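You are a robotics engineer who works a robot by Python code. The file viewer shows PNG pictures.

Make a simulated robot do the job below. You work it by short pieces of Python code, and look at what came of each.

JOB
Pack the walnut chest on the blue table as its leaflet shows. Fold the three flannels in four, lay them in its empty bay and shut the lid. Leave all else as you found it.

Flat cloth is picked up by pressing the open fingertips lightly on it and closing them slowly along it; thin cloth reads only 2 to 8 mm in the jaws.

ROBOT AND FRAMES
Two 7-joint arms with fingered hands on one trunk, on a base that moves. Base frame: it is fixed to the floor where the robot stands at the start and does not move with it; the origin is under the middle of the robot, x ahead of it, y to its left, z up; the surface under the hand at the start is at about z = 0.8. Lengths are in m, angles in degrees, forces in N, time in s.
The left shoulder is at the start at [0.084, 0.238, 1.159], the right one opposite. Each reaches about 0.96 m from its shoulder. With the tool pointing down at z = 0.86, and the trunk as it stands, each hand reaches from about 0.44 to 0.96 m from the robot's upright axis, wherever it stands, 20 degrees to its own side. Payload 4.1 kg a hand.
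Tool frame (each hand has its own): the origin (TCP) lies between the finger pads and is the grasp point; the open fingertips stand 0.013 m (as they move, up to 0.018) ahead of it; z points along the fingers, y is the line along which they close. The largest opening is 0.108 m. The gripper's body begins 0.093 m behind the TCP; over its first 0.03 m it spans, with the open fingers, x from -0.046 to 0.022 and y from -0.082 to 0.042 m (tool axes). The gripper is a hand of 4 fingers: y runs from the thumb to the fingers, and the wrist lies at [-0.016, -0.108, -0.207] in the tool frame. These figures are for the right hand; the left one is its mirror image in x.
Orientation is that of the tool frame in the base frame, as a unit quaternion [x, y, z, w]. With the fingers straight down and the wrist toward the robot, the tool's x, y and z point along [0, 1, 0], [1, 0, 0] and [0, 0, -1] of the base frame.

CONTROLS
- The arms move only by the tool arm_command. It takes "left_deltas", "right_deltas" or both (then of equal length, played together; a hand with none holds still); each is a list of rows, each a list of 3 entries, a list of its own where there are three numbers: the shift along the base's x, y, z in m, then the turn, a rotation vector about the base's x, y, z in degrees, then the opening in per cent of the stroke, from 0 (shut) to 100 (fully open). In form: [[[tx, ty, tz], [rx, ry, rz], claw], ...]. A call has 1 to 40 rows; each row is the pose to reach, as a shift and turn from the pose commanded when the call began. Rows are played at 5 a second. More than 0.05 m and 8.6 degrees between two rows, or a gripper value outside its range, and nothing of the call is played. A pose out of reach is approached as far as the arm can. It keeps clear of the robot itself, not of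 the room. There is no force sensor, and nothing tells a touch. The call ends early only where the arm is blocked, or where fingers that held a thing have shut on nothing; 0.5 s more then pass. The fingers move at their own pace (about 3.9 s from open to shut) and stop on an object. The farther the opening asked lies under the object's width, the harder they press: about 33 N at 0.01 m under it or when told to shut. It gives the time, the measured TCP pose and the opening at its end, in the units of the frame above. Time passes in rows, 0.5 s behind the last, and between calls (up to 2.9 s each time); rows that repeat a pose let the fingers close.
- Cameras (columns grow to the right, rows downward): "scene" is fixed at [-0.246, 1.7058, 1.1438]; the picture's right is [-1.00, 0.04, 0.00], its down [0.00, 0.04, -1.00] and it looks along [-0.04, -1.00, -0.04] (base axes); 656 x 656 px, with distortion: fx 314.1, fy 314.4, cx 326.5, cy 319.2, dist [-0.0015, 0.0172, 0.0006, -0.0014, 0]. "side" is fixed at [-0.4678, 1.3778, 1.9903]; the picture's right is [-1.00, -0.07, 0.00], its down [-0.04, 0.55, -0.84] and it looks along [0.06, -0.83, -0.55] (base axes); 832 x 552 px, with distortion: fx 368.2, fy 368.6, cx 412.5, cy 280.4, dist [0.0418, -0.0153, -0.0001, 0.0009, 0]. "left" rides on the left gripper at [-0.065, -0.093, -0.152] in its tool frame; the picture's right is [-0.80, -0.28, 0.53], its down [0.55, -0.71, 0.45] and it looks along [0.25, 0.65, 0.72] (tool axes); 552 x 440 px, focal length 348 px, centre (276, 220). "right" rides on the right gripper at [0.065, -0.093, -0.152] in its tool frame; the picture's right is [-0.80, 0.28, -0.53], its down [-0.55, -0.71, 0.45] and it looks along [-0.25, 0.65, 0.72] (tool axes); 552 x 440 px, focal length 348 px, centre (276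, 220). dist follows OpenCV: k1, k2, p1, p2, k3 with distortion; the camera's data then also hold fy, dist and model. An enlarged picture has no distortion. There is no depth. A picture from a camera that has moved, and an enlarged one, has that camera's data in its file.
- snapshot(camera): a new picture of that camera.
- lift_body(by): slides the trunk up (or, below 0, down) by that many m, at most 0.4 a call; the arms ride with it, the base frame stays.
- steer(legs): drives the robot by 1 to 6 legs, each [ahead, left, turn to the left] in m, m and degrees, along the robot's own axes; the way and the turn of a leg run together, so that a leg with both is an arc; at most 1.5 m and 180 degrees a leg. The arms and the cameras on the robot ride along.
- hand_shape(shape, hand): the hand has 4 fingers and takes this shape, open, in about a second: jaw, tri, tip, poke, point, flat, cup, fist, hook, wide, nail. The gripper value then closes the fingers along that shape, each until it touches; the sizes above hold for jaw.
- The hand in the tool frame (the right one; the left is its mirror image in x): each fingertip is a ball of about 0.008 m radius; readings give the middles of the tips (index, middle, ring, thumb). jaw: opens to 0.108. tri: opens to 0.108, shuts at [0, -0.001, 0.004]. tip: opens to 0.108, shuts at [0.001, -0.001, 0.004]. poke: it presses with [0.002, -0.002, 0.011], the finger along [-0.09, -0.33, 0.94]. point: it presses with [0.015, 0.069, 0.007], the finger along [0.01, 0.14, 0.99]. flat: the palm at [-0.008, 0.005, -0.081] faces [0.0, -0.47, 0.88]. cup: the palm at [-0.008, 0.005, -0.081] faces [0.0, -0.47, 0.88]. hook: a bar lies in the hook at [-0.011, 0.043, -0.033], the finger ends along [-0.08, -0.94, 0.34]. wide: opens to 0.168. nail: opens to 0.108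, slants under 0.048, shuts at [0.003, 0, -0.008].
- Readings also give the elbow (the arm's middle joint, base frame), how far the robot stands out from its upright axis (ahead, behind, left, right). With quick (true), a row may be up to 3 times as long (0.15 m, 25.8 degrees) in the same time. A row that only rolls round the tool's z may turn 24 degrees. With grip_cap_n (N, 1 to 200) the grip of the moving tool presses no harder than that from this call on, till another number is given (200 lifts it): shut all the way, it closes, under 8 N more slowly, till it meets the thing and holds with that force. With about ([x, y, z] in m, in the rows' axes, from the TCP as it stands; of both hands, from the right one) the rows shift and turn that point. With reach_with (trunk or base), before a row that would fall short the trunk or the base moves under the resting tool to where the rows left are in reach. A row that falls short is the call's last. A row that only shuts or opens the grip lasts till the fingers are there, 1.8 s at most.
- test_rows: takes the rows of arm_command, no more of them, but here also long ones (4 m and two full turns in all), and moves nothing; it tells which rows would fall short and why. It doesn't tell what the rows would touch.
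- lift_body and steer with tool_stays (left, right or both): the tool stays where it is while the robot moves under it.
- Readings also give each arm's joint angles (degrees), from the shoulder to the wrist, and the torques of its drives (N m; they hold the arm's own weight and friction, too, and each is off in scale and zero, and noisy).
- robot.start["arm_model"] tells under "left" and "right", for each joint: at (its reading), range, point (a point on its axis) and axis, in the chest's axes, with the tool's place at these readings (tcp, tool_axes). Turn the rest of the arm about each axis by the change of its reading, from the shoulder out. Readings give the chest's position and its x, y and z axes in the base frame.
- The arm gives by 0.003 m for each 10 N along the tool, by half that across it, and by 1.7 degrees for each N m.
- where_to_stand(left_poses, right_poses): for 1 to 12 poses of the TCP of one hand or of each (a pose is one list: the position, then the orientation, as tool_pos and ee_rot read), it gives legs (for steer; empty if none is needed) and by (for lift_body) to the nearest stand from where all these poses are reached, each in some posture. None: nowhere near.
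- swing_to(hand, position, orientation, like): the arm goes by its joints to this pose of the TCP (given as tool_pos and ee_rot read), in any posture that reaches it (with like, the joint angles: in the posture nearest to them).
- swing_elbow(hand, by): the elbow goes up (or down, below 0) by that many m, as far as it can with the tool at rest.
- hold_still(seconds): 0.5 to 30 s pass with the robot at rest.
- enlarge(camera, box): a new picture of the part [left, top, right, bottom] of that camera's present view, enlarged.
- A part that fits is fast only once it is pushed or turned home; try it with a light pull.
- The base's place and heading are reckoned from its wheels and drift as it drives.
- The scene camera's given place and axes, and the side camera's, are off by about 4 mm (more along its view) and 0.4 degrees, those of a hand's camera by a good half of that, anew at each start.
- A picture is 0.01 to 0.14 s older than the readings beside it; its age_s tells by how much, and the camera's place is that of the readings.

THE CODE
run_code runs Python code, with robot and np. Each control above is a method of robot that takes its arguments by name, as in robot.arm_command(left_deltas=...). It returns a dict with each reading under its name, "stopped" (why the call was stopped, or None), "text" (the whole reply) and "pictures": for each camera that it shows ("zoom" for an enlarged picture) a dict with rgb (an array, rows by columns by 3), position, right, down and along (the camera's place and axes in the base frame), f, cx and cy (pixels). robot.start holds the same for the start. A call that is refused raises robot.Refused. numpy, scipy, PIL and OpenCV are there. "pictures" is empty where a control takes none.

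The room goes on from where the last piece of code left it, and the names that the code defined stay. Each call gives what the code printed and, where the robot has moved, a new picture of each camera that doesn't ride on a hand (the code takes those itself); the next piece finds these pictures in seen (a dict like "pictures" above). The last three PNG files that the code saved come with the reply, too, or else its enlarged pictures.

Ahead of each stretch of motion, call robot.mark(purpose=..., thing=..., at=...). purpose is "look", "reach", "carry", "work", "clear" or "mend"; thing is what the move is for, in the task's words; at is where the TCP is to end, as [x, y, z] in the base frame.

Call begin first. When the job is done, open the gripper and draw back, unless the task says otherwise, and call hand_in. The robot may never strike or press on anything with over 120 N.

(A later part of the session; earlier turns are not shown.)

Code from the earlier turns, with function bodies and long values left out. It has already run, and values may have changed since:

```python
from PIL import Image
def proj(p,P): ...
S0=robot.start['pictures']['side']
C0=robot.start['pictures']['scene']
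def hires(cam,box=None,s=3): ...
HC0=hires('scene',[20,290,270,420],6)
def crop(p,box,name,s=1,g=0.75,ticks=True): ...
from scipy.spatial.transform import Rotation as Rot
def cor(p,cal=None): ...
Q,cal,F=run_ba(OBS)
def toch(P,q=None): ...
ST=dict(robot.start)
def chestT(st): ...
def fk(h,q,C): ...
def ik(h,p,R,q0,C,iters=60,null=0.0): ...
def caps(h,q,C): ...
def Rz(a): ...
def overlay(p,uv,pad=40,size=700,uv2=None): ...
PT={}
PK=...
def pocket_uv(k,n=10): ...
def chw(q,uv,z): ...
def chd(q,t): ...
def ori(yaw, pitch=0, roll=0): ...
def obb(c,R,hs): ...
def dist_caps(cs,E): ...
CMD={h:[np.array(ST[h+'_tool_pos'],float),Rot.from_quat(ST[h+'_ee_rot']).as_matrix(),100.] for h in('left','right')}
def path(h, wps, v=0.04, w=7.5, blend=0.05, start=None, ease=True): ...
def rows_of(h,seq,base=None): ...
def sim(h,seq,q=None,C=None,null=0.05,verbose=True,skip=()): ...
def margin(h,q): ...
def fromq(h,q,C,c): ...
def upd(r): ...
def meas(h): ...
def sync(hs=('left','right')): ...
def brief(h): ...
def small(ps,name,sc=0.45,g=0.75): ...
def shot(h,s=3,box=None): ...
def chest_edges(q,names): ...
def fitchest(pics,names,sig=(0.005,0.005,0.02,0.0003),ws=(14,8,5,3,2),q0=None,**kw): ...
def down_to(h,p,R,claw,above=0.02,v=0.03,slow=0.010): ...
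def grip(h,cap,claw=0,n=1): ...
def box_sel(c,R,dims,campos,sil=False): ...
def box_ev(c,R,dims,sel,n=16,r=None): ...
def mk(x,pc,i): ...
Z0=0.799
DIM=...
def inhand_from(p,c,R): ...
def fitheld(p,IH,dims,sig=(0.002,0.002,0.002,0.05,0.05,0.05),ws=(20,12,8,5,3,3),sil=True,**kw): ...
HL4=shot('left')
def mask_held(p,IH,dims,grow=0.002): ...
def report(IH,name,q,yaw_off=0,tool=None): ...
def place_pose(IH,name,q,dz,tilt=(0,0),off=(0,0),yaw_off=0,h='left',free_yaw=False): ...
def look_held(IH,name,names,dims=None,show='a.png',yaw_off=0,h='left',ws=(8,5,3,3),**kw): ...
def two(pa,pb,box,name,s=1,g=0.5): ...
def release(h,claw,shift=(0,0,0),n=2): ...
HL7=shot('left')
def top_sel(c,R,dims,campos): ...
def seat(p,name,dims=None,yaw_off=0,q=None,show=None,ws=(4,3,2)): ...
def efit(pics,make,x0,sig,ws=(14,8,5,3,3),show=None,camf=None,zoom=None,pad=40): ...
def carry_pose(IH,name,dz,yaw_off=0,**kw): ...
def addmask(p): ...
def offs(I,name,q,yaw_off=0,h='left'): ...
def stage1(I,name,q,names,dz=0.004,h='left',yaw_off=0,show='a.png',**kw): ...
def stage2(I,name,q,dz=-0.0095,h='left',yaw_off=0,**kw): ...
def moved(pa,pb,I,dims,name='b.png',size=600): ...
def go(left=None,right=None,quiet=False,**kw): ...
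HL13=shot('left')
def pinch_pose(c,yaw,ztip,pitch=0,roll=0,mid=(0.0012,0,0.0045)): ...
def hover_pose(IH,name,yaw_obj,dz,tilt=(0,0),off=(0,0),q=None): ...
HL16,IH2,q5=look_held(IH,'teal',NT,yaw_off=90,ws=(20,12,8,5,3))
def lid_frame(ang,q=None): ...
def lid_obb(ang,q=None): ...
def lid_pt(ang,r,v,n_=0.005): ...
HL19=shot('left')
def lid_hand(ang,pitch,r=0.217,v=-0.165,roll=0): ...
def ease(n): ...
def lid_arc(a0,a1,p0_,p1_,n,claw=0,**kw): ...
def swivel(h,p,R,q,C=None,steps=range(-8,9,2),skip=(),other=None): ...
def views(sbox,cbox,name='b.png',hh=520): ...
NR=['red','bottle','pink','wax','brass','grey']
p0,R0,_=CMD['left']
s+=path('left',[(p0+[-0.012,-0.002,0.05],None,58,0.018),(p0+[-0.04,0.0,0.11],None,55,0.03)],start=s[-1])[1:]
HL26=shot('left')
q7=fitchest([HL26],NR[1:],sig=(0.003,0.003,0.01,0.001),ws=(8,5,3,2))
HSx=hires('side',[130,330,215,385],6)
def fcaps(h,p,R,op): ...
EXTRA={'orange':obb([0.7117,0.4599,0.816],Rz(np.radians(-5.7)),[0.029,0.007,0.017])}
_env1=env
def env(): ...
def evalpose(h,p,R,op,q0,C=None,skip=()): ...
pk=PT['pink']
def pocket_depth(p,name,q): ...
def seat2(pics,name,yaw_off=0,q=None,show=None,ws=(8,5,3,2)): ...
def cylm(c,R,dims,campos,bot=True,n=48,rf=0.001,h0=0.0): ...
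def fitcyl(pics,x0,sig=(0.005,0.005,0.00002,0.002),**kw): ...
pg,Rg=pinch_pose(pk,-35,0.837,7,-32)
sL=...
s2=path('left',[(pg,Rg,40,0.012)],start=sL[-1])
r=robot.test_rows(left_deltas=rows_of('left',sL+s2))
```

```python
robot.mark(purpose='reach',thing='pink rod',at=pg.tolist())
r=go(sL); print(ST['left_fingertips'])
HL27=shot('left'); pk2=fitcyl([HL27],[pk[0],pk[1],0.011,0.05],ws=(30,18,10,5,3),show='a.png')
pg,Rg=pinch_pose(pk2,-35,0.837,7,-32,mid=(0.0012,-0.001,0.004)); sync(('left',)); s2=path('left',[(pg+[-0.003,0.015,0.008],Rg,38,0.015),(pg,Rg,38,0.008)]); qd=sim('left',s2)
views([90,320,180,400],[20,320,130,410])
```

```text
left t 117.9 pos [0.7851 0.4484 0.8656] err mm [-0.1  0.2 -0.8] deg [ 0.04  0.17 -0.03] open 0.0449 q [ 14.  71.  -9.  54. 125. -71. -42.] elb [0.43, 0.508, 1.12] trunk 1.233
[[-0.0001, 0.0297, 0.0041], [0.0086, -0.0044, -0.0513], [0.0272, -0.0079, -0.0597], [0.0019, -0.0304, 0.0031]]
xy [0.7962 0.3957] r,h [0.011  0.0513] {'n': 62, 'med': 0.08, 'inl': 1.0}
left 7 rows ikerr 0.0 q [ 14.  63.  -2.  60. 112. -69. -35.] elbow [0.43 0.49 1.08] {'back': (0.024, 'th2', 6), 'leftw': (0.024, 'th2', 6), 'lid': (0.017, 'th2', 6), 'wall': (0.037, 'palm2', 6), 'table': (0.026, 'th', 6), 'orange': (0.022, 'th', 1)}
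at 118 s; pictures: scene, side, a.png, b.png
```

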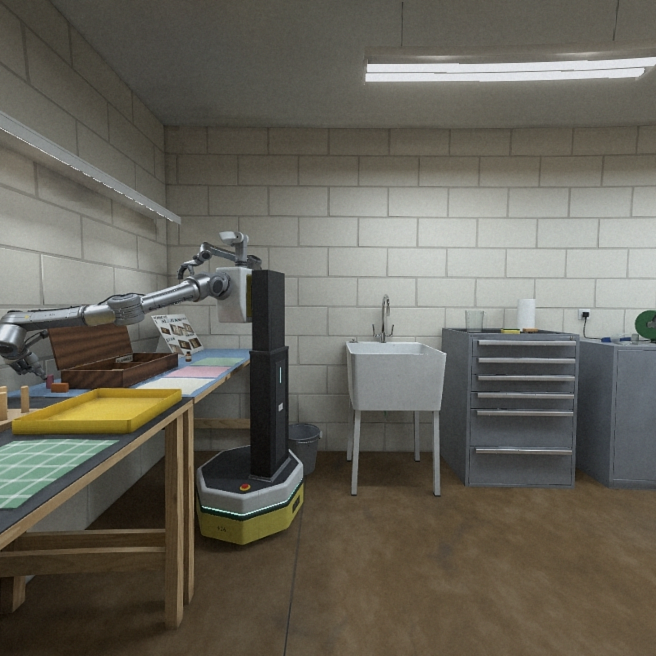

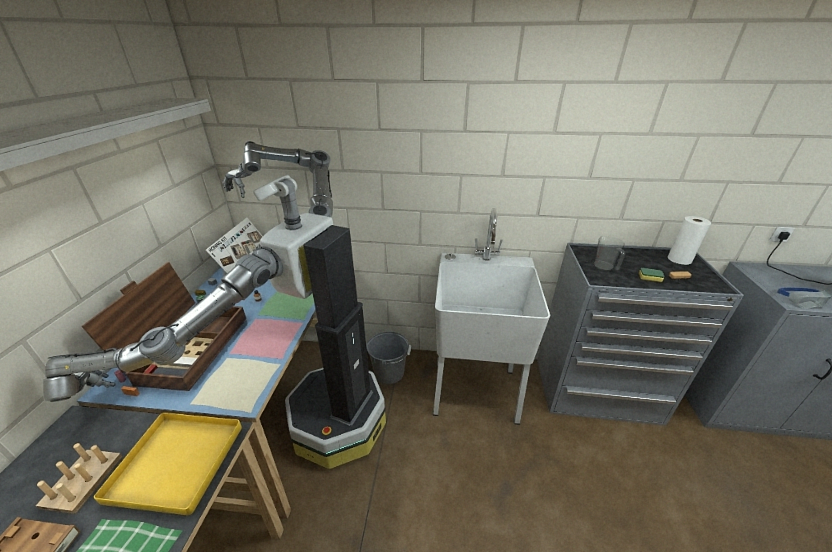

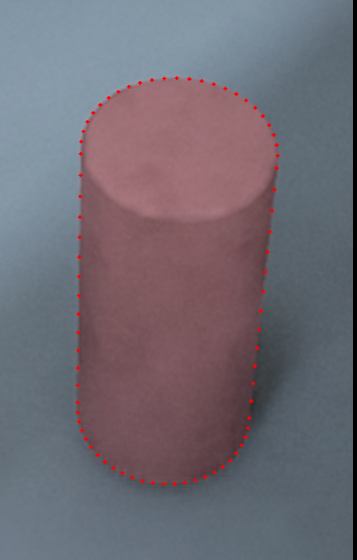

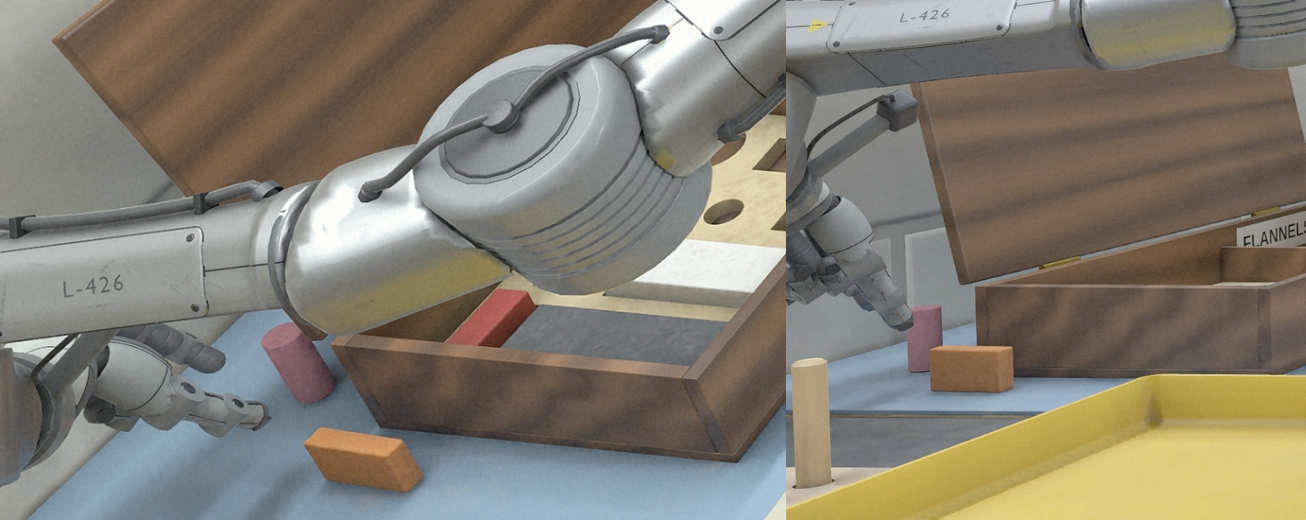

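```python
DIM['pink']=(0.011,0.0515)
xh=np.array([np.sin(np.radians(35)),np.cos(np.radians(35)),0]); yh=np.array([xh[1],-xh[0],0])
s2=path('left',[(pg+0.026*xh-0.006*yh+[0,0,0.016],Rg,40,0.015),(pg+0.012*xh+[0,0,0.007],Rg,38,0.008),(pg,Rg,38,0.008)])
qd=sim('left',s2); r=go(s2,quiet=True); assert not r['stopped']
r=grip('left',8); print(ST['left_fingertips'])
HL28=shot('left'); pk3=fitcyl([HL28],[pk2[0],pk2[1],0.011,0.0515],ws=(25,14,8,5,3),show='b.png',zoom=350)
IH=inhand_from(HL28,np.r_[pk3[:2],Z0],np.eye(3)); print(IH[0])
for yo in(0,-20,-40,-55):
    pt,Rt=hover_pose(IH,'pink',yo,-0.009); print(yo,evalpose('left',pt,Rt,0.022,np.radians([50,90,-60,110,110,-60,-20]))[:4])
```

```text
left 9 rows ikerr 0.0 q [ 14.  62.  -1.  61. 111. -70. -34.] elbow [0.43 0.49 1.07] {'back': (0.024, 'th2', 8), 'leftw': (0.024, 'th2', 8), 'lid': (0.017, 'th2', 8), 'wall': (0.03, 'palm2', 4), 'table': (0.026, 'th', 8), 'orange': (0.024, 'th', 0)}
left t 121.9 pos [0.7967 0.3969 0.8409] err mm [-0.5  0.5 -0.2] deg [ 0.04  0.17 -0.03] open 0.0154 q [ 15.  69. -13.  61. 124. -64. -38.] elb [0.432, 0.501, 1.105] trunk 1.233
[[-0.001, 0.0137, 0.0057], [0.0092, -0.0047, -0.0572], [0.027, -0.0078, -0.0648], [0.001, -0.0193, 0.003]]
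xy [0.7946 0.3961] r,h [0.011  0.0511] {'n': 19, 'med': 0.31, 'inl': 1.0}
[ 0.02066176 -0.00553241  0.03609763]
0 (np.float64(0.0), 26, np.float64(0.477), [(0.044, 'palm2', 'back'), (0.046, 'fr', 'back')])
-20 (np.float64(0.0), 37, np.float64(0.522), [(0.032, 'palm2', 'back'), (0.034, 'palm2', 'lid')])
-40 (np.float64(0.0), 36, np.float64(0.559), [(0.019, 'wrist', 'lid'), (0.025, 'flange', 'lid')])
-55 (np.float64(0.0), 35, np.float64(0.579), [(-0.018, 'wrist', 'lid'), (-0.011, 'flange', 'lid')])
at 122 s; pictures: scene, side, b.png
```

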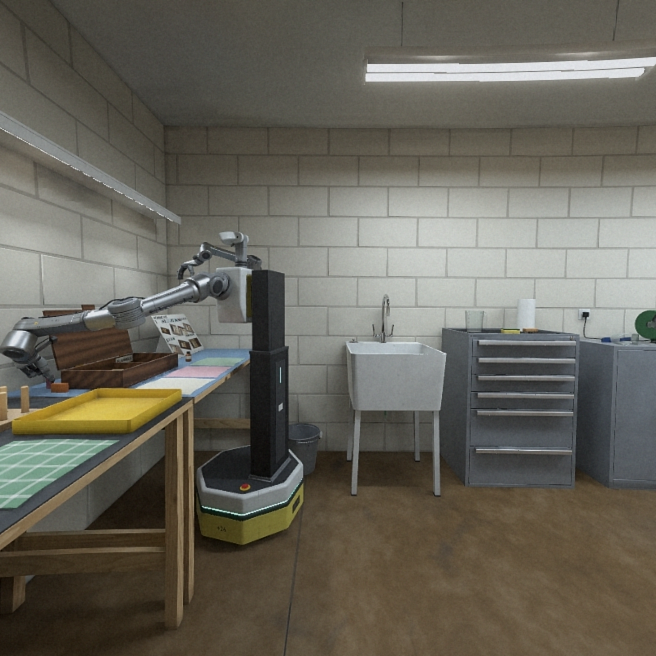

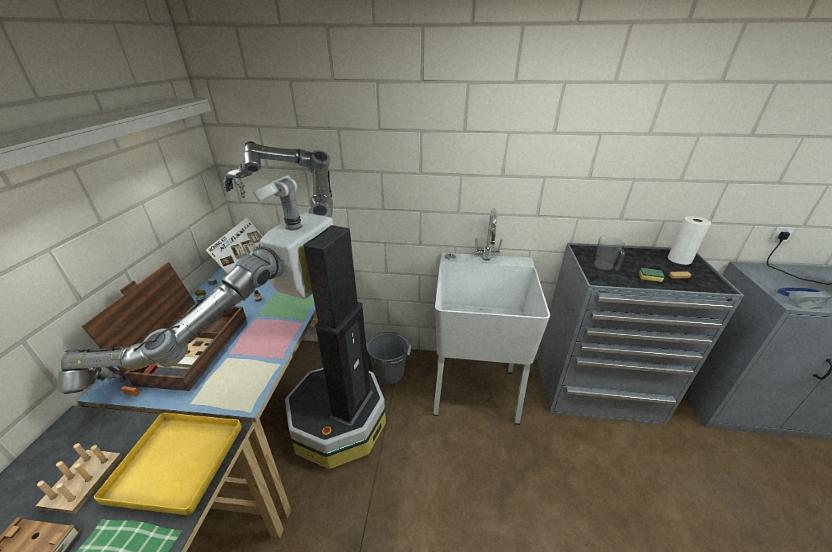

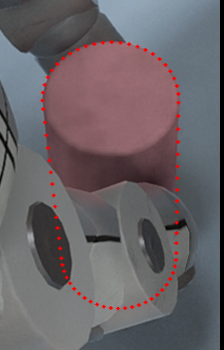

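```python
pt,Rt=hover_pose(IH,'pink',0,0.03); sync(('left',)); p0=CMD['left'][0]
robot.mark(purpose='carry',thing='pink rod',at=(pt-[0,0,0.039]).tolist())
s=path('left',[(p0+[0,0.008,0.012],None,None,0.008),([0.787,0.452,0.868],None,None,0.02),([0.745,0.49,0.92],None,None,0.025),([0.655,0.44,0.955],Rt,None,0.03),(np.r_[pt[0],pt[1]+0.03,0.94],Rt,None,0.035),(pt,Rt,None,0.02)])
qd=sim('left',s); r=robot.test_rows(left_deltas=rows_of('left',s)); print(r['text'].split('\n')[0]); assert 'every row' in r['text']
r=go(s); assert not r['stopped']
HL29=shot('left'); pm=mask_held(HL29,IH,DIM['pink'],0.004)
q5=fitchest([pm],['bottle','pink','wax','brass','grey','orange'],sig=(0.003,0.003,0.01,0.001),ws=(8,5,3,2))
def zoomat(cam,P,half=14):
    uv=proj(cor({'side':S0,'scene':C0}[cam]),P)[0]; z=robot.enlarge(camera=cam,box=[int(uv[0]-half),int(uv[1]-half),int(uv[0]+half),int(uv[1]+half)])['pictures']['zoom']; z['cam']=cam; return z
tp,TR=meas('left'); c=tp+TR@IH[0]; R=TR@IH[1]
ZS=hires('side',[150,330,210,380],6); ZC=hires('scene',[90,335,150,385],6)
ims=[overlay(p,proj(cor(p),cylm(c,R,DIM['pink'],cor(p)['position'])[0]),pad=pd,size=450) for p,pd in((HL29,90),(ZS,40),(ZC,40))]
def cat(ims,name):
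    hh=max(a.shape[0] for a in ims); Image.fromarray(np.concatenate([np.pad(a,((0,hh-a.shape[0]),(0,4),(0,0))) for a in ims],1)).save(name)
cat(ims,'a.png')
```

```text
left 21 rows ikerr 0.0 q [-21.  62.  11. 123.  94. -51.   2.] elbow [0.26 0.55 1.06] {'back': (0.034, 'th2', 0), 'leftw': (0.034, 'th2', 0), 'lid': (0.023, 'th2', 1), 'wall': (0.038, 'palm2', 1), 'table': (0.03, 'th', 0)}
every row is in reach
left t 127.4 pos [0.6161 0.2437 0.8914] err mm [0.6 0.5 1.1] deg [-0.36 -0.02  0.32] open 0.0154 q [-19.  92. -10. 121. 126. -20. -17.] elb [0.34, 0.569, 1.24] trunk 1.233
chest [0.6046 0.1971] -2.7 zi 0.8182 {'n': 85, 'med': 0.13, 'inl': 1.0}
at 127 s; pictures: scene, side, a.png
```

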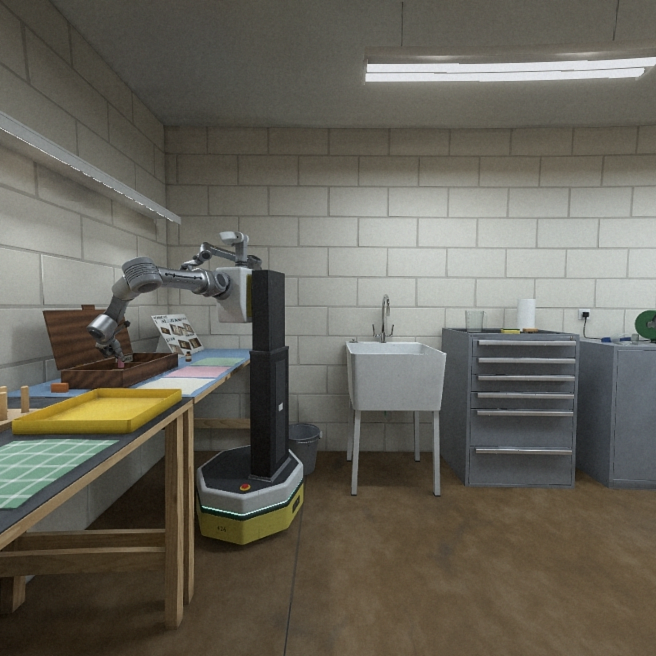

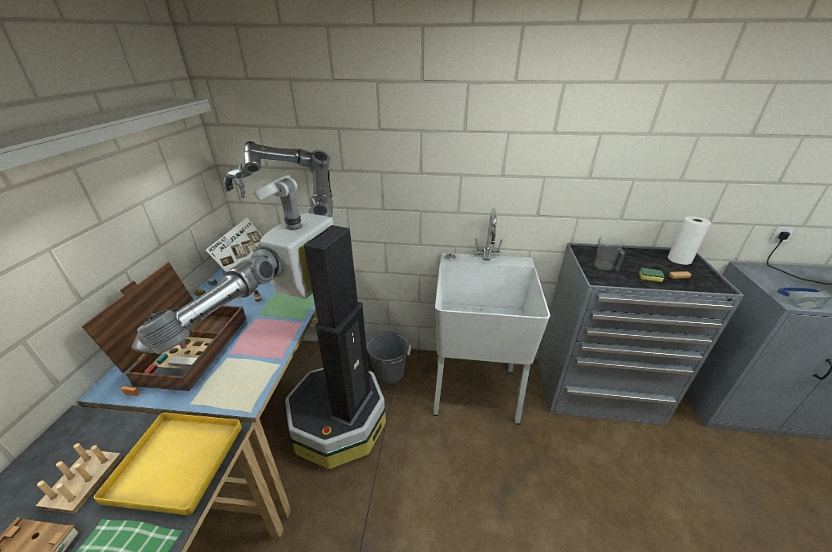

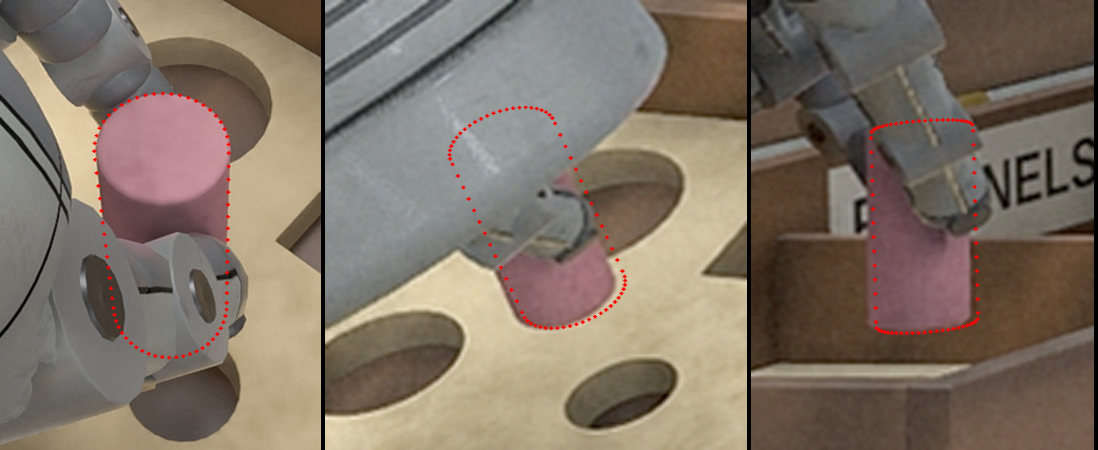

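```python
def align_fixed(p,q,names):
    pc=cor(p)
    def camf(x,i): d=dict(pc); d['cx']=pc['cx']+x[0]; d['cy']=pc['cy']+x[1]; return d
    x,info,D=efit([p],lambda x,pc,i:(lambda y:chest_edges(q,names)),[0,0],[4,4],ws=(5,3,2),camf=camf); print('fixed shift px',x.round(2),info)
    p2=dict(p); p2['cx']=p['cx']+x[0]; p2['cy']=p['cy']+x[1]; return p2
def fit_multi(ph,ps,pcam,IH,dims,hs=0.022,hc=0.05,show='a.png',ws=(6,4,3,2),model=None):
    tp,TR=ph['tool']; pics=[p for p in(ph,ps,pcam) if p is not None]; pcs=[cor(p) for p in pics]
    def pose_(y):
        dR=Rot.from_rotvec(y[3:6]).as_matrix(); return dR@IH[0]+y[:3],dR@IH[1]
    def camf(x,i):
        if pics[i]['cam']!='scene': return pcs[i]
        d=dict(pcs[i]); d['cx']+=x[6]; d['cy']+=x[7]; return d
    mdl=model or (lambda c,R,cp:cylm(c,R,dims,cp))
    def make(x,pc,i):
        c,R=pose_(x); P,_=mdl(tp+TR@c,TR@R,pc['position']); hgt=(P-(tp+TR@c))@(TR@R)[:,2]
        keep=hgt<{'side':hs,'scene':hc}.get(pics[i]['cam'],1)
        def f(y): c,R=pose_(y); return tuple(a[keep] for a in mdl(tp+TR@c,TR@R,pc['position']))
        return f
    x,info,D=efit(pics,make,np.zeros(8),(0.0015,0.0015,0.0015,0.04,0.04,0.04,3,3),ws=ws,camf=camf,show=show,zoom=380,pad=25)
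    print('held shift mm',(x[:3]*1000).round(1),'deg',np.degrees(x[3:6]).round(2),x[6:].round(1),info); return pose_(x)
ZS2=align_fixed(ZS,q5,['bottle','pink','grey','wax'])
IH2=fit_multi(HL29,ZS2,ZC,IH,DIM['pink'],hs=0.017,hc=0.028); report(IH2,'pink',q5)
```

```text
fixed shift px [-1.88  0.86] {'n': 109, 'med': 0.08, 'inl': 0.99}
held shift mm [-0.2 -0.2 -0.2] deg [-1.85  0.29  1.21] [-1.7 -0.7] {'n': 76, 'med': 0.13, 'inl': 0.99}
bottom centre off pocket (u,v) mm [3.09 0.29] above insert mm 31.5 yaw 0.26 tilt(u,v) [-2.08  1.25]
at 127 s; pictures: a.png
```

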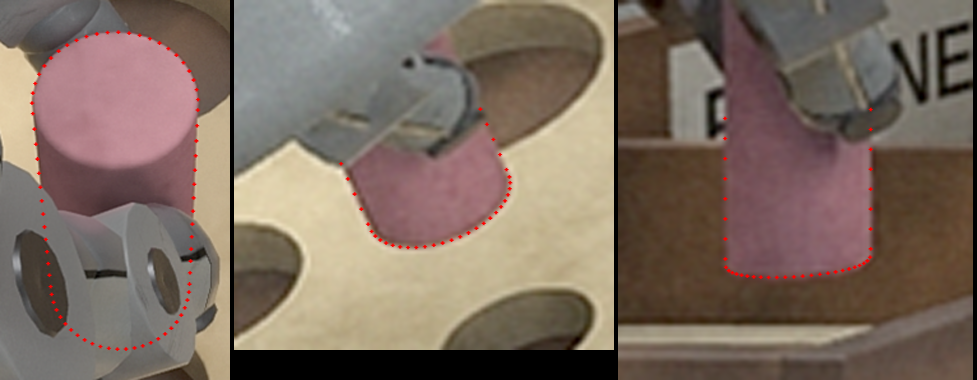

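```python
pt,Rt=place_pose(IH2,'pink',q5,0.003,free_yaw=True); sync(('left',)); p0=CMD['left'][0]
r=go(path('left',[(np.r_[pt[:2],pt[2]+0.01],Rt,None,0.012),(pt,Rt,None,0.007)]))
HL30=shot('left'); pm=mask_held(HL30,IH2,DIM['pink'],0.003)
q6=fitchest([pm],['bottle','pink','wax','brass','grey','orange'],sig=(0.003,0.003,0.01,0.001),ws=(8,5,3,2))
ZS=hires('side',[150,330,210,380],6); ZS2=align_fixed(ZS,q6,['bottle','grey','wax','brass'])
IH3=fit_multi(HL30,ZS2,None,IH2,DIM['pink'],hs=0.017,ws=(4,3,2),show=None); report(IH3,'pink',q6)
tp,TR=meas('left'); c=tp+TR@IH3[0]; R=TR@IH3[1]; hole=chw(q6,pocket_uv(PK['pink'],12)[0],q6['zi'])
cat([overlay(p,proj(cor(p),cylm(c,R,DIM['pink'],cor(p)['position'])[0]),pad=pd,size=450,uv2=proj(cor(p),hole)) for p,pd in((HL30,60),(ZS2,15))],'a.png')
```

```text
left t 128.8 pos [0.6142 0.2432 0.8624] err mm [-0.3  0.6 -0.5] deg [ 0.28 -0.27 -0.15] open 0.0153 q [-13.  90. -19. 120. 120. -20. -13.] elb [0.349, 0.566, 1.223] trunk 1.233
chest [0.6045 0.1976] -2.72 zi 0.8184 {'n': 81, 'med': 0.11, 'inl': 1.0}
fixed shift px [-1.61  0.59] {'n': 98, 'med': 0.11, 'inl': 0.98}
held shift mm [-0.1  0.2 -0.3] deg [-0.02 -0.18 -0.  ] [0. 0.] {'n': 52, 'med': 0.07, 'inl': 1.0}
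bottom centre off pocket (u,v) mm [0.1  0.29] above insert mm 2.7 yaw 0.1 tilt(u,v) [-0.19 -0.13]
at 129 s; pictures: scene, side, a.png
```

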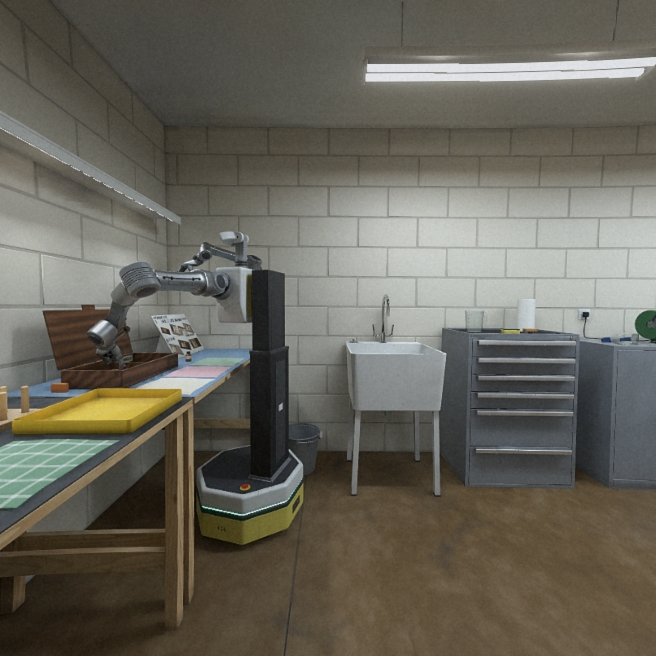

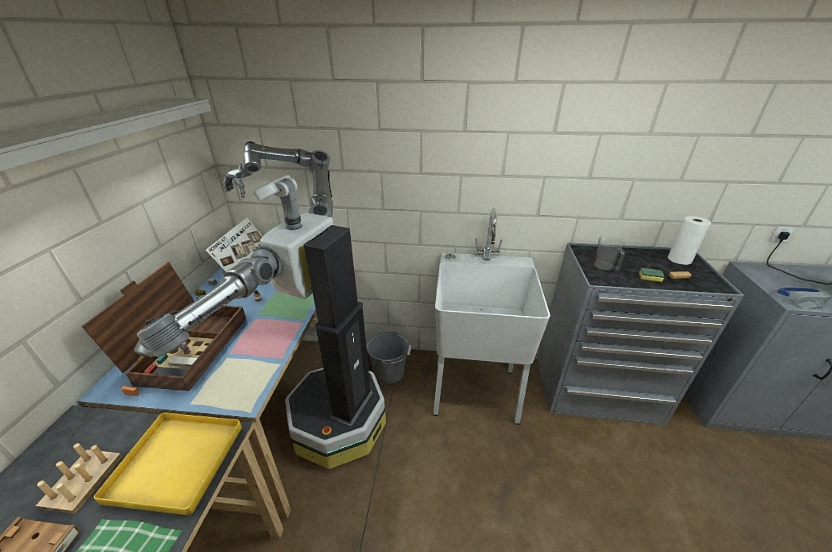

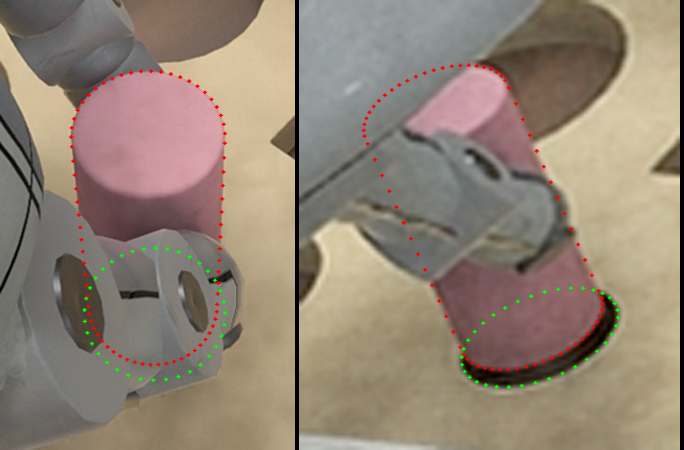

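```python
r=stage2(IH3,'pink',q6,dz=-0.0098,free_yaw=True); assert not r['stopped']
HL31=shot('left'); I=fitheld(HL31,IH3,DIM['pink'],sig=(0.002,0.002,0.002,0.001,0.001,0.001),ws=(10,6,3))
assert np.linalg.norm(I[0]-IH3[0])<0.0025
def botm(c,R,cp,g=None):
    g=g if g is not None else BG
    P1,T1=cylm(c,R,(g[0],g[1]),cp); k=np.r_[np.zeros(24,bool),np.ones(len(P1)-24,bool)]
    P2,T2=cylm(c,R,(g[2],g[3]),cp,bot=False,h0=g[3]-0.011,n=32)
    return np.r_[P1[k],P2],np.r_[T1[k],T2]
x,info,D=efit([HL19,HC0],lambda x,pc,i:(lambda y:botm(np.r_[y[:2],Z0],np.eye(3),pc['position'],y[2:])),[0.4805,-0.183,0.017,0.033,0.0095,0.058],(0.003,0.003,0.0005,0.0001,0.001,0.002),ws=(6,4,3,2),show='b.png',zoom=300,pad=15); print(x.round(4),info)
bt=x[:2]; BG=x[2:]
p0,R0,_=CMD['left']
robot.mark(purpose='clear',thing='pink rod',at=(p0+[0,0,0.08]).tolist())
s=release('left',32,(0,0,0),3); s+=path('left',[(p0+[0,0.002,0.03],None,34,0.012),(p0+[0,0,0.08],None,36,0.03)],start=s[-1])
r=go(s,quiet=True); assert not r['stopped']
HL32=shot('left'); crop(HL32,[500,500,1500,1320],'a.png',0.5)
pg,Rg=pinch_pose(bt,-70,Z0+BG[3]-0.006,0,8)
sync(('left',)); s=path('left',[([0.60,0.05,0.96],ori(-60,0,-5),38),(pg+[0.01,0.02,0.085],Rg,38),(pg+[0,0,0.045],Rg,38,0.02)])
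qd=sim('left',s+path('left',[(pg,None,None)],start=s[-1])); print(min(margin('left',q) for q in qd))
r=robot.test_rows(left_deltas=rows_of('left',s+path('left',[(pg,None,None)],start=s[-1]))); print(r['text'].split('\n')[0])
```

```text
left t 130.1 pos [0.6145 0.2424 0.8503] err mm [ 0.3 -0.6  0.4] deg [ 0.02 -0.24  0.03] open 0.0153 q [-11.  89. -22. 119. 120. -19. -14.] elb [0.351, 0.565, 1.214] trunk 1.232
held shift mm [-0.1 -0.2 -0. ] deg [ 0. -0. -0.] {'n': 21, 'med': 0.08, 'inl': 1.0}
[ 0.4804 -0.1819  0.0162  0.033   0.0098  0.0584] {'n': 122, 'med': 0.45, 'inl': 0.98}
left 20 rows ikerr 0.0361 q [ 46.  31. -81. 130.  15. -80.  51.] elbow [0.54 0.23 1.01] {}
1.1459155902616476
every row is in reach
at 134 s; pictures: scene, side, b.png, a.png
```

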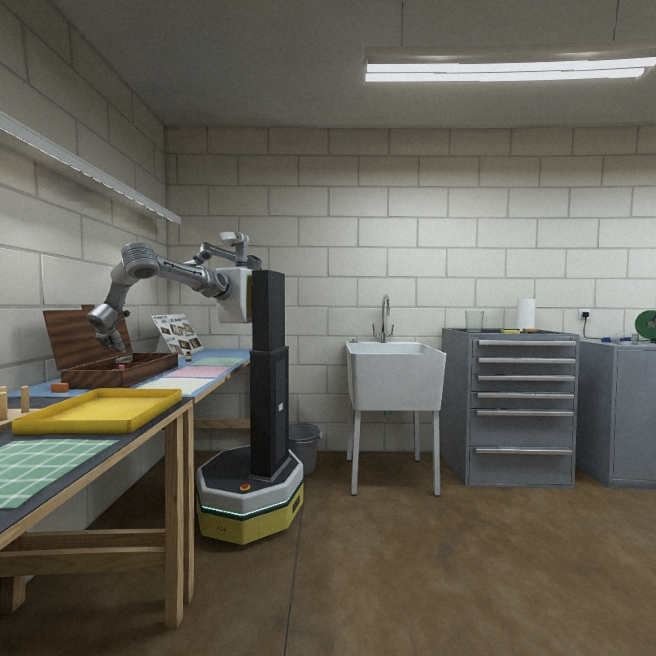

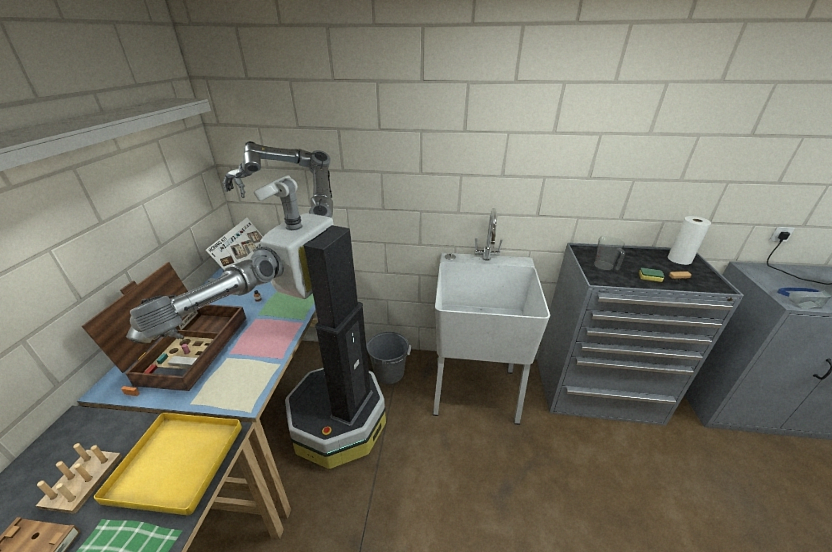

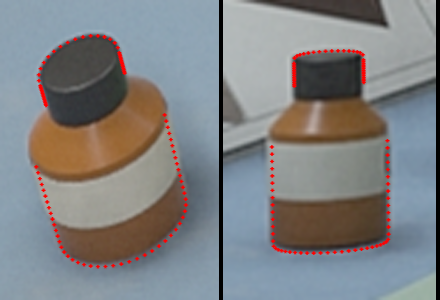

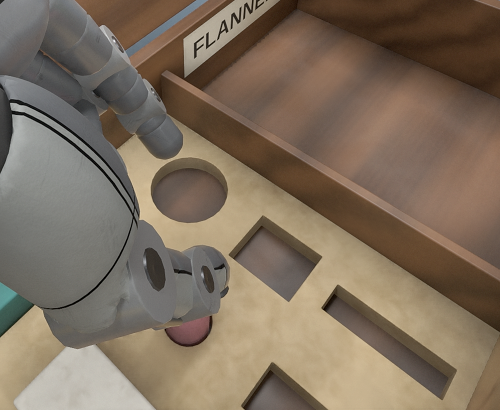

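```python
s=path('left',[([0.64,0.08,0.95],ori(-65,0,-5),38),([0.57,-0.11,0.94],ori(-65,0,3),38),(pg+[0.003,0.003,0.045],Rg,38,0.025)])
s2=path('left',[(pg,None,None)],start=s[-1]); qd=sim('left',s+s2); print(min(margin('left',q) for q in qd))
r=robot.test_rows(left_deltas=rows_of('left',s+s2)); print(r['text'].split('\n')[0]); assert 'every row' in r['text']
robot.mark(purpose='reach',thing='oil bottle',at=pg.tolist())
r=go(s); print(ST['left_fingertips'])
HL33=shot('left')
x,info,D=efit([HL33],lambda x,pc,i:(lambda y:botm(np.r_[y[:2],Z0],np.eye(3),pc['position'],y[2:])),[*bt,*BG],(0.003,0.003,0.0005,0.0001,0.0005,0.001),ws=(14,8,5,3,2),show='a.png',zoom=400,pad=25); print(x.round(4),info)
sync(('left',)); qd=sim('left',path('left',[(pg,None,None)]))
```

```text
left 22 rows ikerr 0.0 q [ 45.  30. -80. 130.  15. -81.  50.] elbow [0.54 0.23 1.  ] {}
5.486269203591956
every row is in reach
left t 138.4 pos [ 0.4813 -0.179   0.9009] err mm [-0.4  0.5  0.2] deg [-0.04  0.07  0.21] open 0.0405 q [ 43.  28. -72. 135.  19. -90.  45.] elb [0.531, 0.222, 0.99] trunk 1.232
[[0.0006, 0.0279, 0.0036], [0.0095, -0.0039, -0.0515], [0.0275, -0.0076, -0.0596], [0.0022, -0.0292, 0.003]]
[ 0.4806 -0.183   0.0167  0.033   0.0098  0.0582] {'n': 58, 'med': 0.16, 'inl': 0.98}
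left 4 rows ikerr 0.0 q [ 41.  29. -76. 130.  14. -82.  46.] elbow [0.52 0.23 0.98] {'front': (0.022, 'elbow', 3)}
at 138 s; pictures: scene, side, a.png
```

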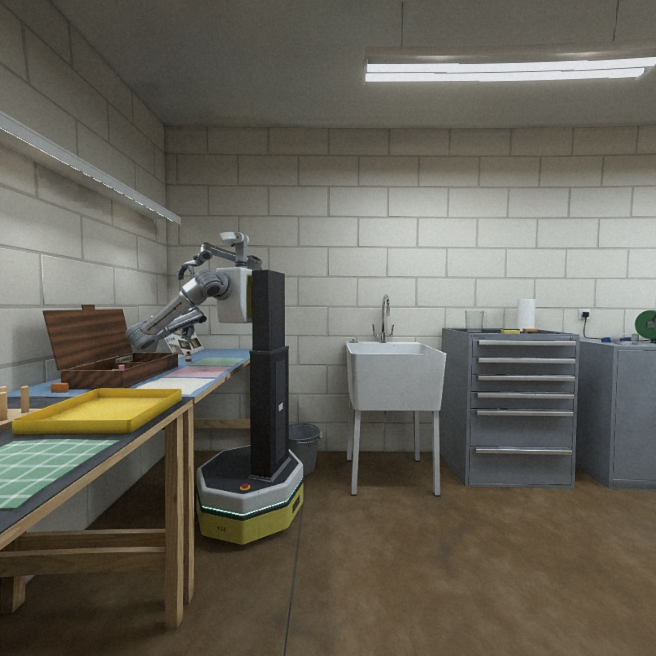

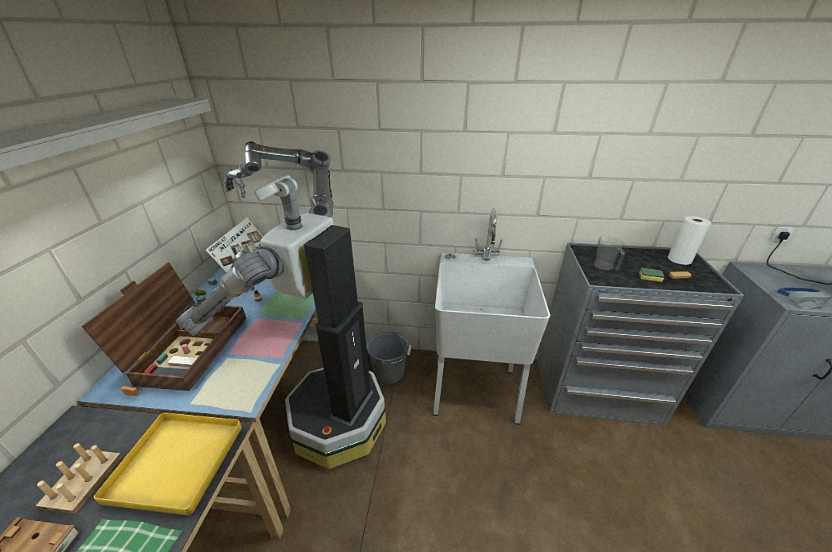

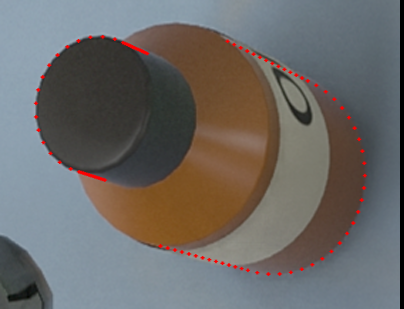

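```python
bt=x[:2]; BG=np.array([0.0168,0.033,0.0098,0.0582])
r=robot.swing_elbow(hand='left',by=0.18); upd(r); print(r['stopped']); brief('left')
pg,Rg=pinch_pose(bt,-70,Z0+BG[3]-0.0065,0,8,mid=(0.001,-0.001,0.004))
r=go(down_to('left',pg,Rg,34,v=0.02),quiet=True); assert not r['stopped']
r=grip('left',8); print(ST['left_fingertips'])
HL34=shot('left')
x,info,D=efit([HL34],lambda x,pc,i:(lambda y:botm(np.r_[y[:2],Z0],np.eye(3),pc['position'])),[*bt],(0.003,0.003),ws=(20,12,8,5,3),show='a.png',zoom=400,pad=25); print(x.round(4),info)
IH=inhand_from(HL34,np.r_[x,Z0],np.eye(3)); print(IH[0])
pt,Rt=hover_pose(IH,'bottle',-17,0.025,off=(-0.002,0)); sync(('left',)); p0=CMD['left'][0]
s=path('left',[(p0+[0,0,0.03],None,None,0.015),(p0+[0.02,0.01,0.095],None,None,0.03),([0.62,0.0,0.96],Rt,None,0.035),(np.r_[pt[0]-0.02,pt[1]-0.03,0.955],Rt,None,0.035),(pt,Rt,None,0.02)])
qd=sim('left',s); print(min(margin('left',q) for q in qd),pt)
```

```text
None
left t 139.7 pos [ 0.4809 -0.1797  0.9014] err mm [-0.4 -0.7  0.5] deg [ 0.02 -0.11 -0.  ] open 0.0405 q [  73.   37. -100.  136.   20.  -72.   77.] elb [0.62, 0.195, 1.169] trunk 1.232
left t 142.9 pos [ 0.4798 -0.1841  0.8543] err mm [ 0.3  0.4 -0.2] deg [0.08 0.09 0.1 ] open 0.0144 q [  69.   34. -103.  131.   14.  -69.   77.] elb [0.61, 0.193, 1.133] trunk 1.232
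[[-0.0005, 0.0116, 0.005], [0.0103, -0.0032, -0.0547], [0.0275, -0.0078, -0.0633], [0.0015, -0.0189, 0.003]]
[ 0.4787 -0.1807] {'n': 40, 'med': 0.53, 'inl': 0.8}
[-0.00753684 -0.00350388  0.0547908 ]
left 22 rows ikerr 0.0 q [ 66.  97. -94. 120. 120. -26. -62.] elbow [0.45 0.51 1.32] {'back': (0.036, 'th', 21), 'lid': (0.031, 'fr', 21)}
3.499010656559399 [0.67629935 0.23276804 0.8987    ]
at 143 s; pictures: scene, side, a.png
```

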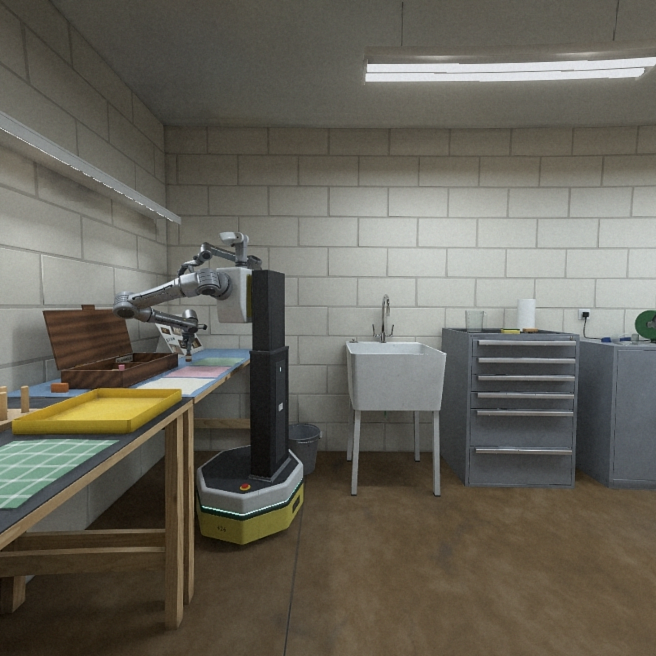

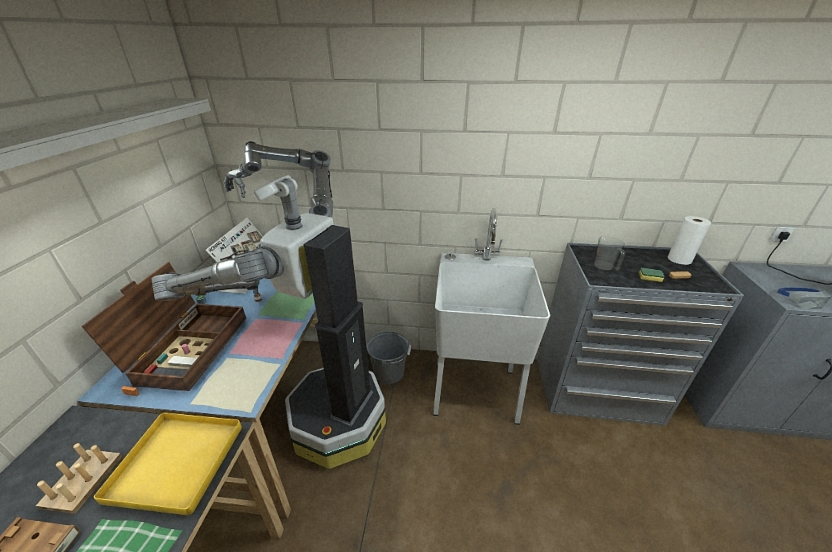

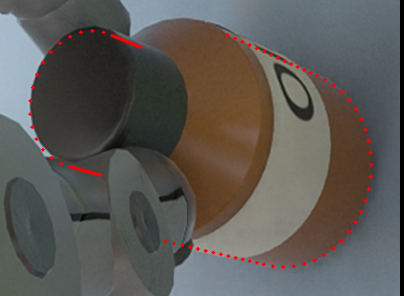

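```python
r=robot.test_rows(left_deltas=rows_of('left',s)); print(r['text'].split('\n')[0]); assert 'every row' in r['text']
robot.mark(purpose='carry',thing='oil bottle',at=(pt-[0,0,0.035]).tolist())
r=go(s); assert not r['stopped']
DIM['bottle']=(0.017,0.058)
def look_bottle(I,ws=(14,8,5,3,2),show='a.png',side=True):
    p=shot('left'); pm=mask_held(p,I,DIM['bottle'],0.002)
    q=fitchest([pm],['bottle','wax','brass','grey','orange'],sig=(0.003,0.003,0.01,0.001),ws=(8,5,3,2))
    ZS=align_fixed(hires('side',[150,330,210,380],6),q,['grey','wax','brass']) if side else None
    I2=fit_multi(p,ZS,None,I,None,hs=0.03,ws=ws,model=lambda c,R,cp:botm(c,R,cp),show=show); report(I2,'bottle',q); return p,I2,q
HL35,IH2,q5=look_bottle(IH)
```

```text
every row is in reach
left t 148.3 pos [0.6771 0.2332 0.8992] err mm [0.8 0.4 0.5] deg [-0.12  0.15 -0.21] open 0.0151 q [  83.   96. -113.  119.  126.  -23.  -68.] elb [0.459, 0.497, 1.338] trunk 1.233
chest [0.6058 0.197 ] -2.84 zi 0.8186 {'n': 89, 'med': 0.11, 'inl': 1.0}
fixed shift px [-0.42  1.47] {'n': 80, 'med': 0.1, 'inl': 1.0}
held shift mm [-1.2 -0.7 -1.3] deg [-0.13  0.66 -0.22] [0. 0.] {'n': 77, 'med': 0.18, 'inl': 1.0}
bottom centre off pocket (u,v) mm [-2.19  1.65] above insert mm 26.4 yaw -16.96 tilt(u,v) [-0.52  0.24]
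at 148 s; pictures: scene, side, a.png
```

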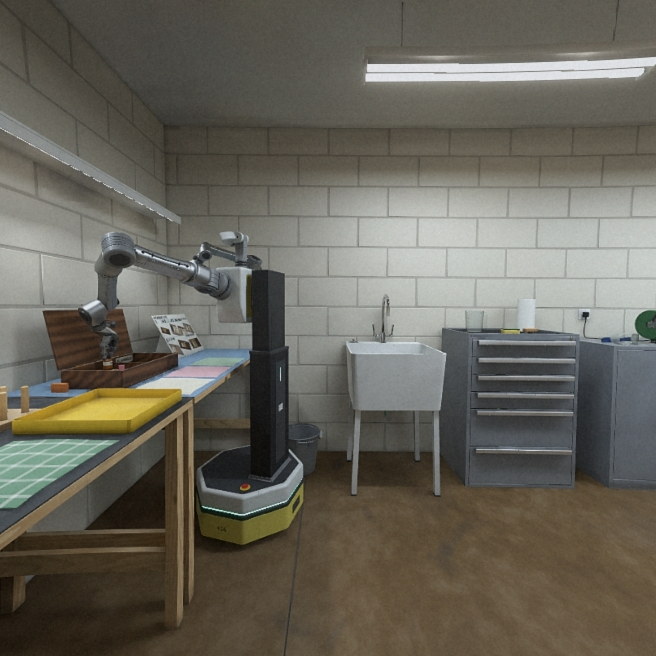

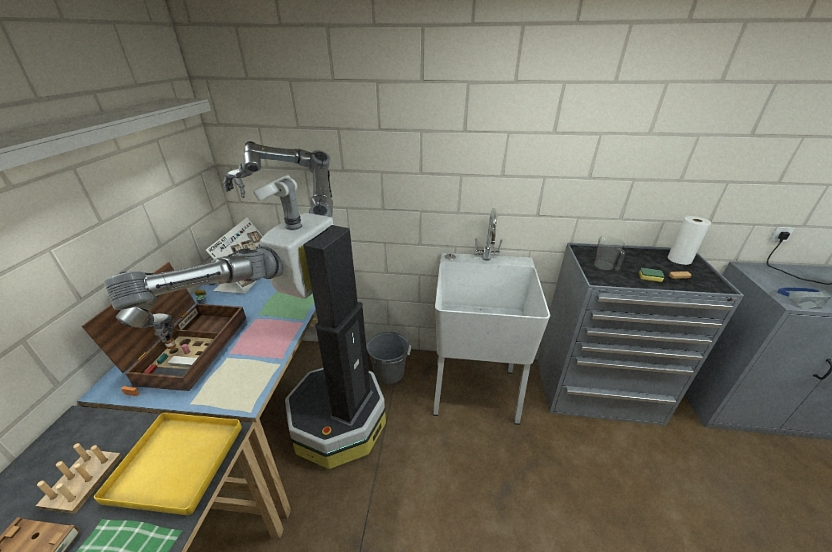

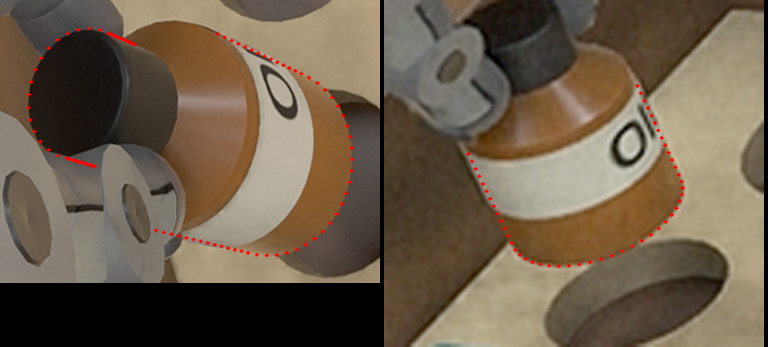

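```python
pt,Rt=place_pose(IH2,'bottle',q5,0.003,free_yaw=True); sync(('left',))
r=go(path('left',[(np.r_[pt[:2],pt[2]+0.008],Rt,None,0.012),(pt,Rt,None,0.007)]),quiet=True); assert not r['stopped']
HL36,IH3,q6=look_bottle(IH2,ws=(4,3,2),show=None)
assert np.abs(offs(IH3,'bottle',q6)[0]).max()<1.5
r=stage2(IH3,'bottle',q6,dz=-0.0098,free_yaw=True); assert not r['stopped']
HL37=shot('left'); moved(HL36,HL37,IH3,DIM['bottle'],size=400)
br=PT['brass']; qn=np.radians([70,40,-80,80,70,-50,20])
for yaw_,pitch,roll in[(0,0,12),(0,-6,12),(0,-6,6),(0,-6,18),(0,-10,15)]:
    p,R=pinch_pose(br,np.degrees(br[2])-87,Z0+0.019,pitch,roll); print(pitch,roll,evalpose('left',p,R,0.036,qn)[:4])
```

```text
chest [0.6058 0.1977] -2.84 zi 0.8174 {'n': 87, 'med': 0.1, 'inl': 0.99}
fixed shift px [-0.34 -0.33] {'n': 78, 'med': 0.09, 'inl': 1.0}
held shift mm [-0.2 -0.3 -0.6] deg [-0.22  0.17 -0.06] [0. 0.] {'n': 83, 'med': 0.18, 'inl': 0.98}
bottom centre off pocket (u,v) mm [-1.12 -0.44] above insert mm 4.0 yaw -16.9 tilt(u,v) [0.   0.04]
left t 151.3 pos [0.68   0.2312 0.862 ] err mm [ 0.1 -0.4  0.8] deg [-0.03  0.   -0.11] open 0.0143 q [  80.   91. -114.  116.  130.  -20.  -72.] elb [0.482, 0.483, 1.322] trunk 1.232
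0 12 (np.float64(0.0), 55, np.float64(0.654), [(0.021, 'wrist', 'lid'), (0.024, 'flange', 'lid')])
-6 12 (np.float64(0.0), 52, np.float64(0.658), [(0.031, 'palm2', 'wall'), (0.031, 'fr', 'wall')])
-6 6 (np.float64(0.0), 50, np.float64(0.677), [(0.019, 'wrist', 'wall'), (0.021, 'palm2', 'wall')])
-6 18 (np.float64(0.0), 54, np.float64(0.641), [(0.036, 'fr', 'wall'), (0.036, 'th2', 'table')])
-10 15 (np.float64(0.0), 52, np.float64(0.654), [(0.033, 'fr', 'wall'), (0.035, 'palm2', 'wall')])
at 151 s; pictures: scene, side, b.png
```

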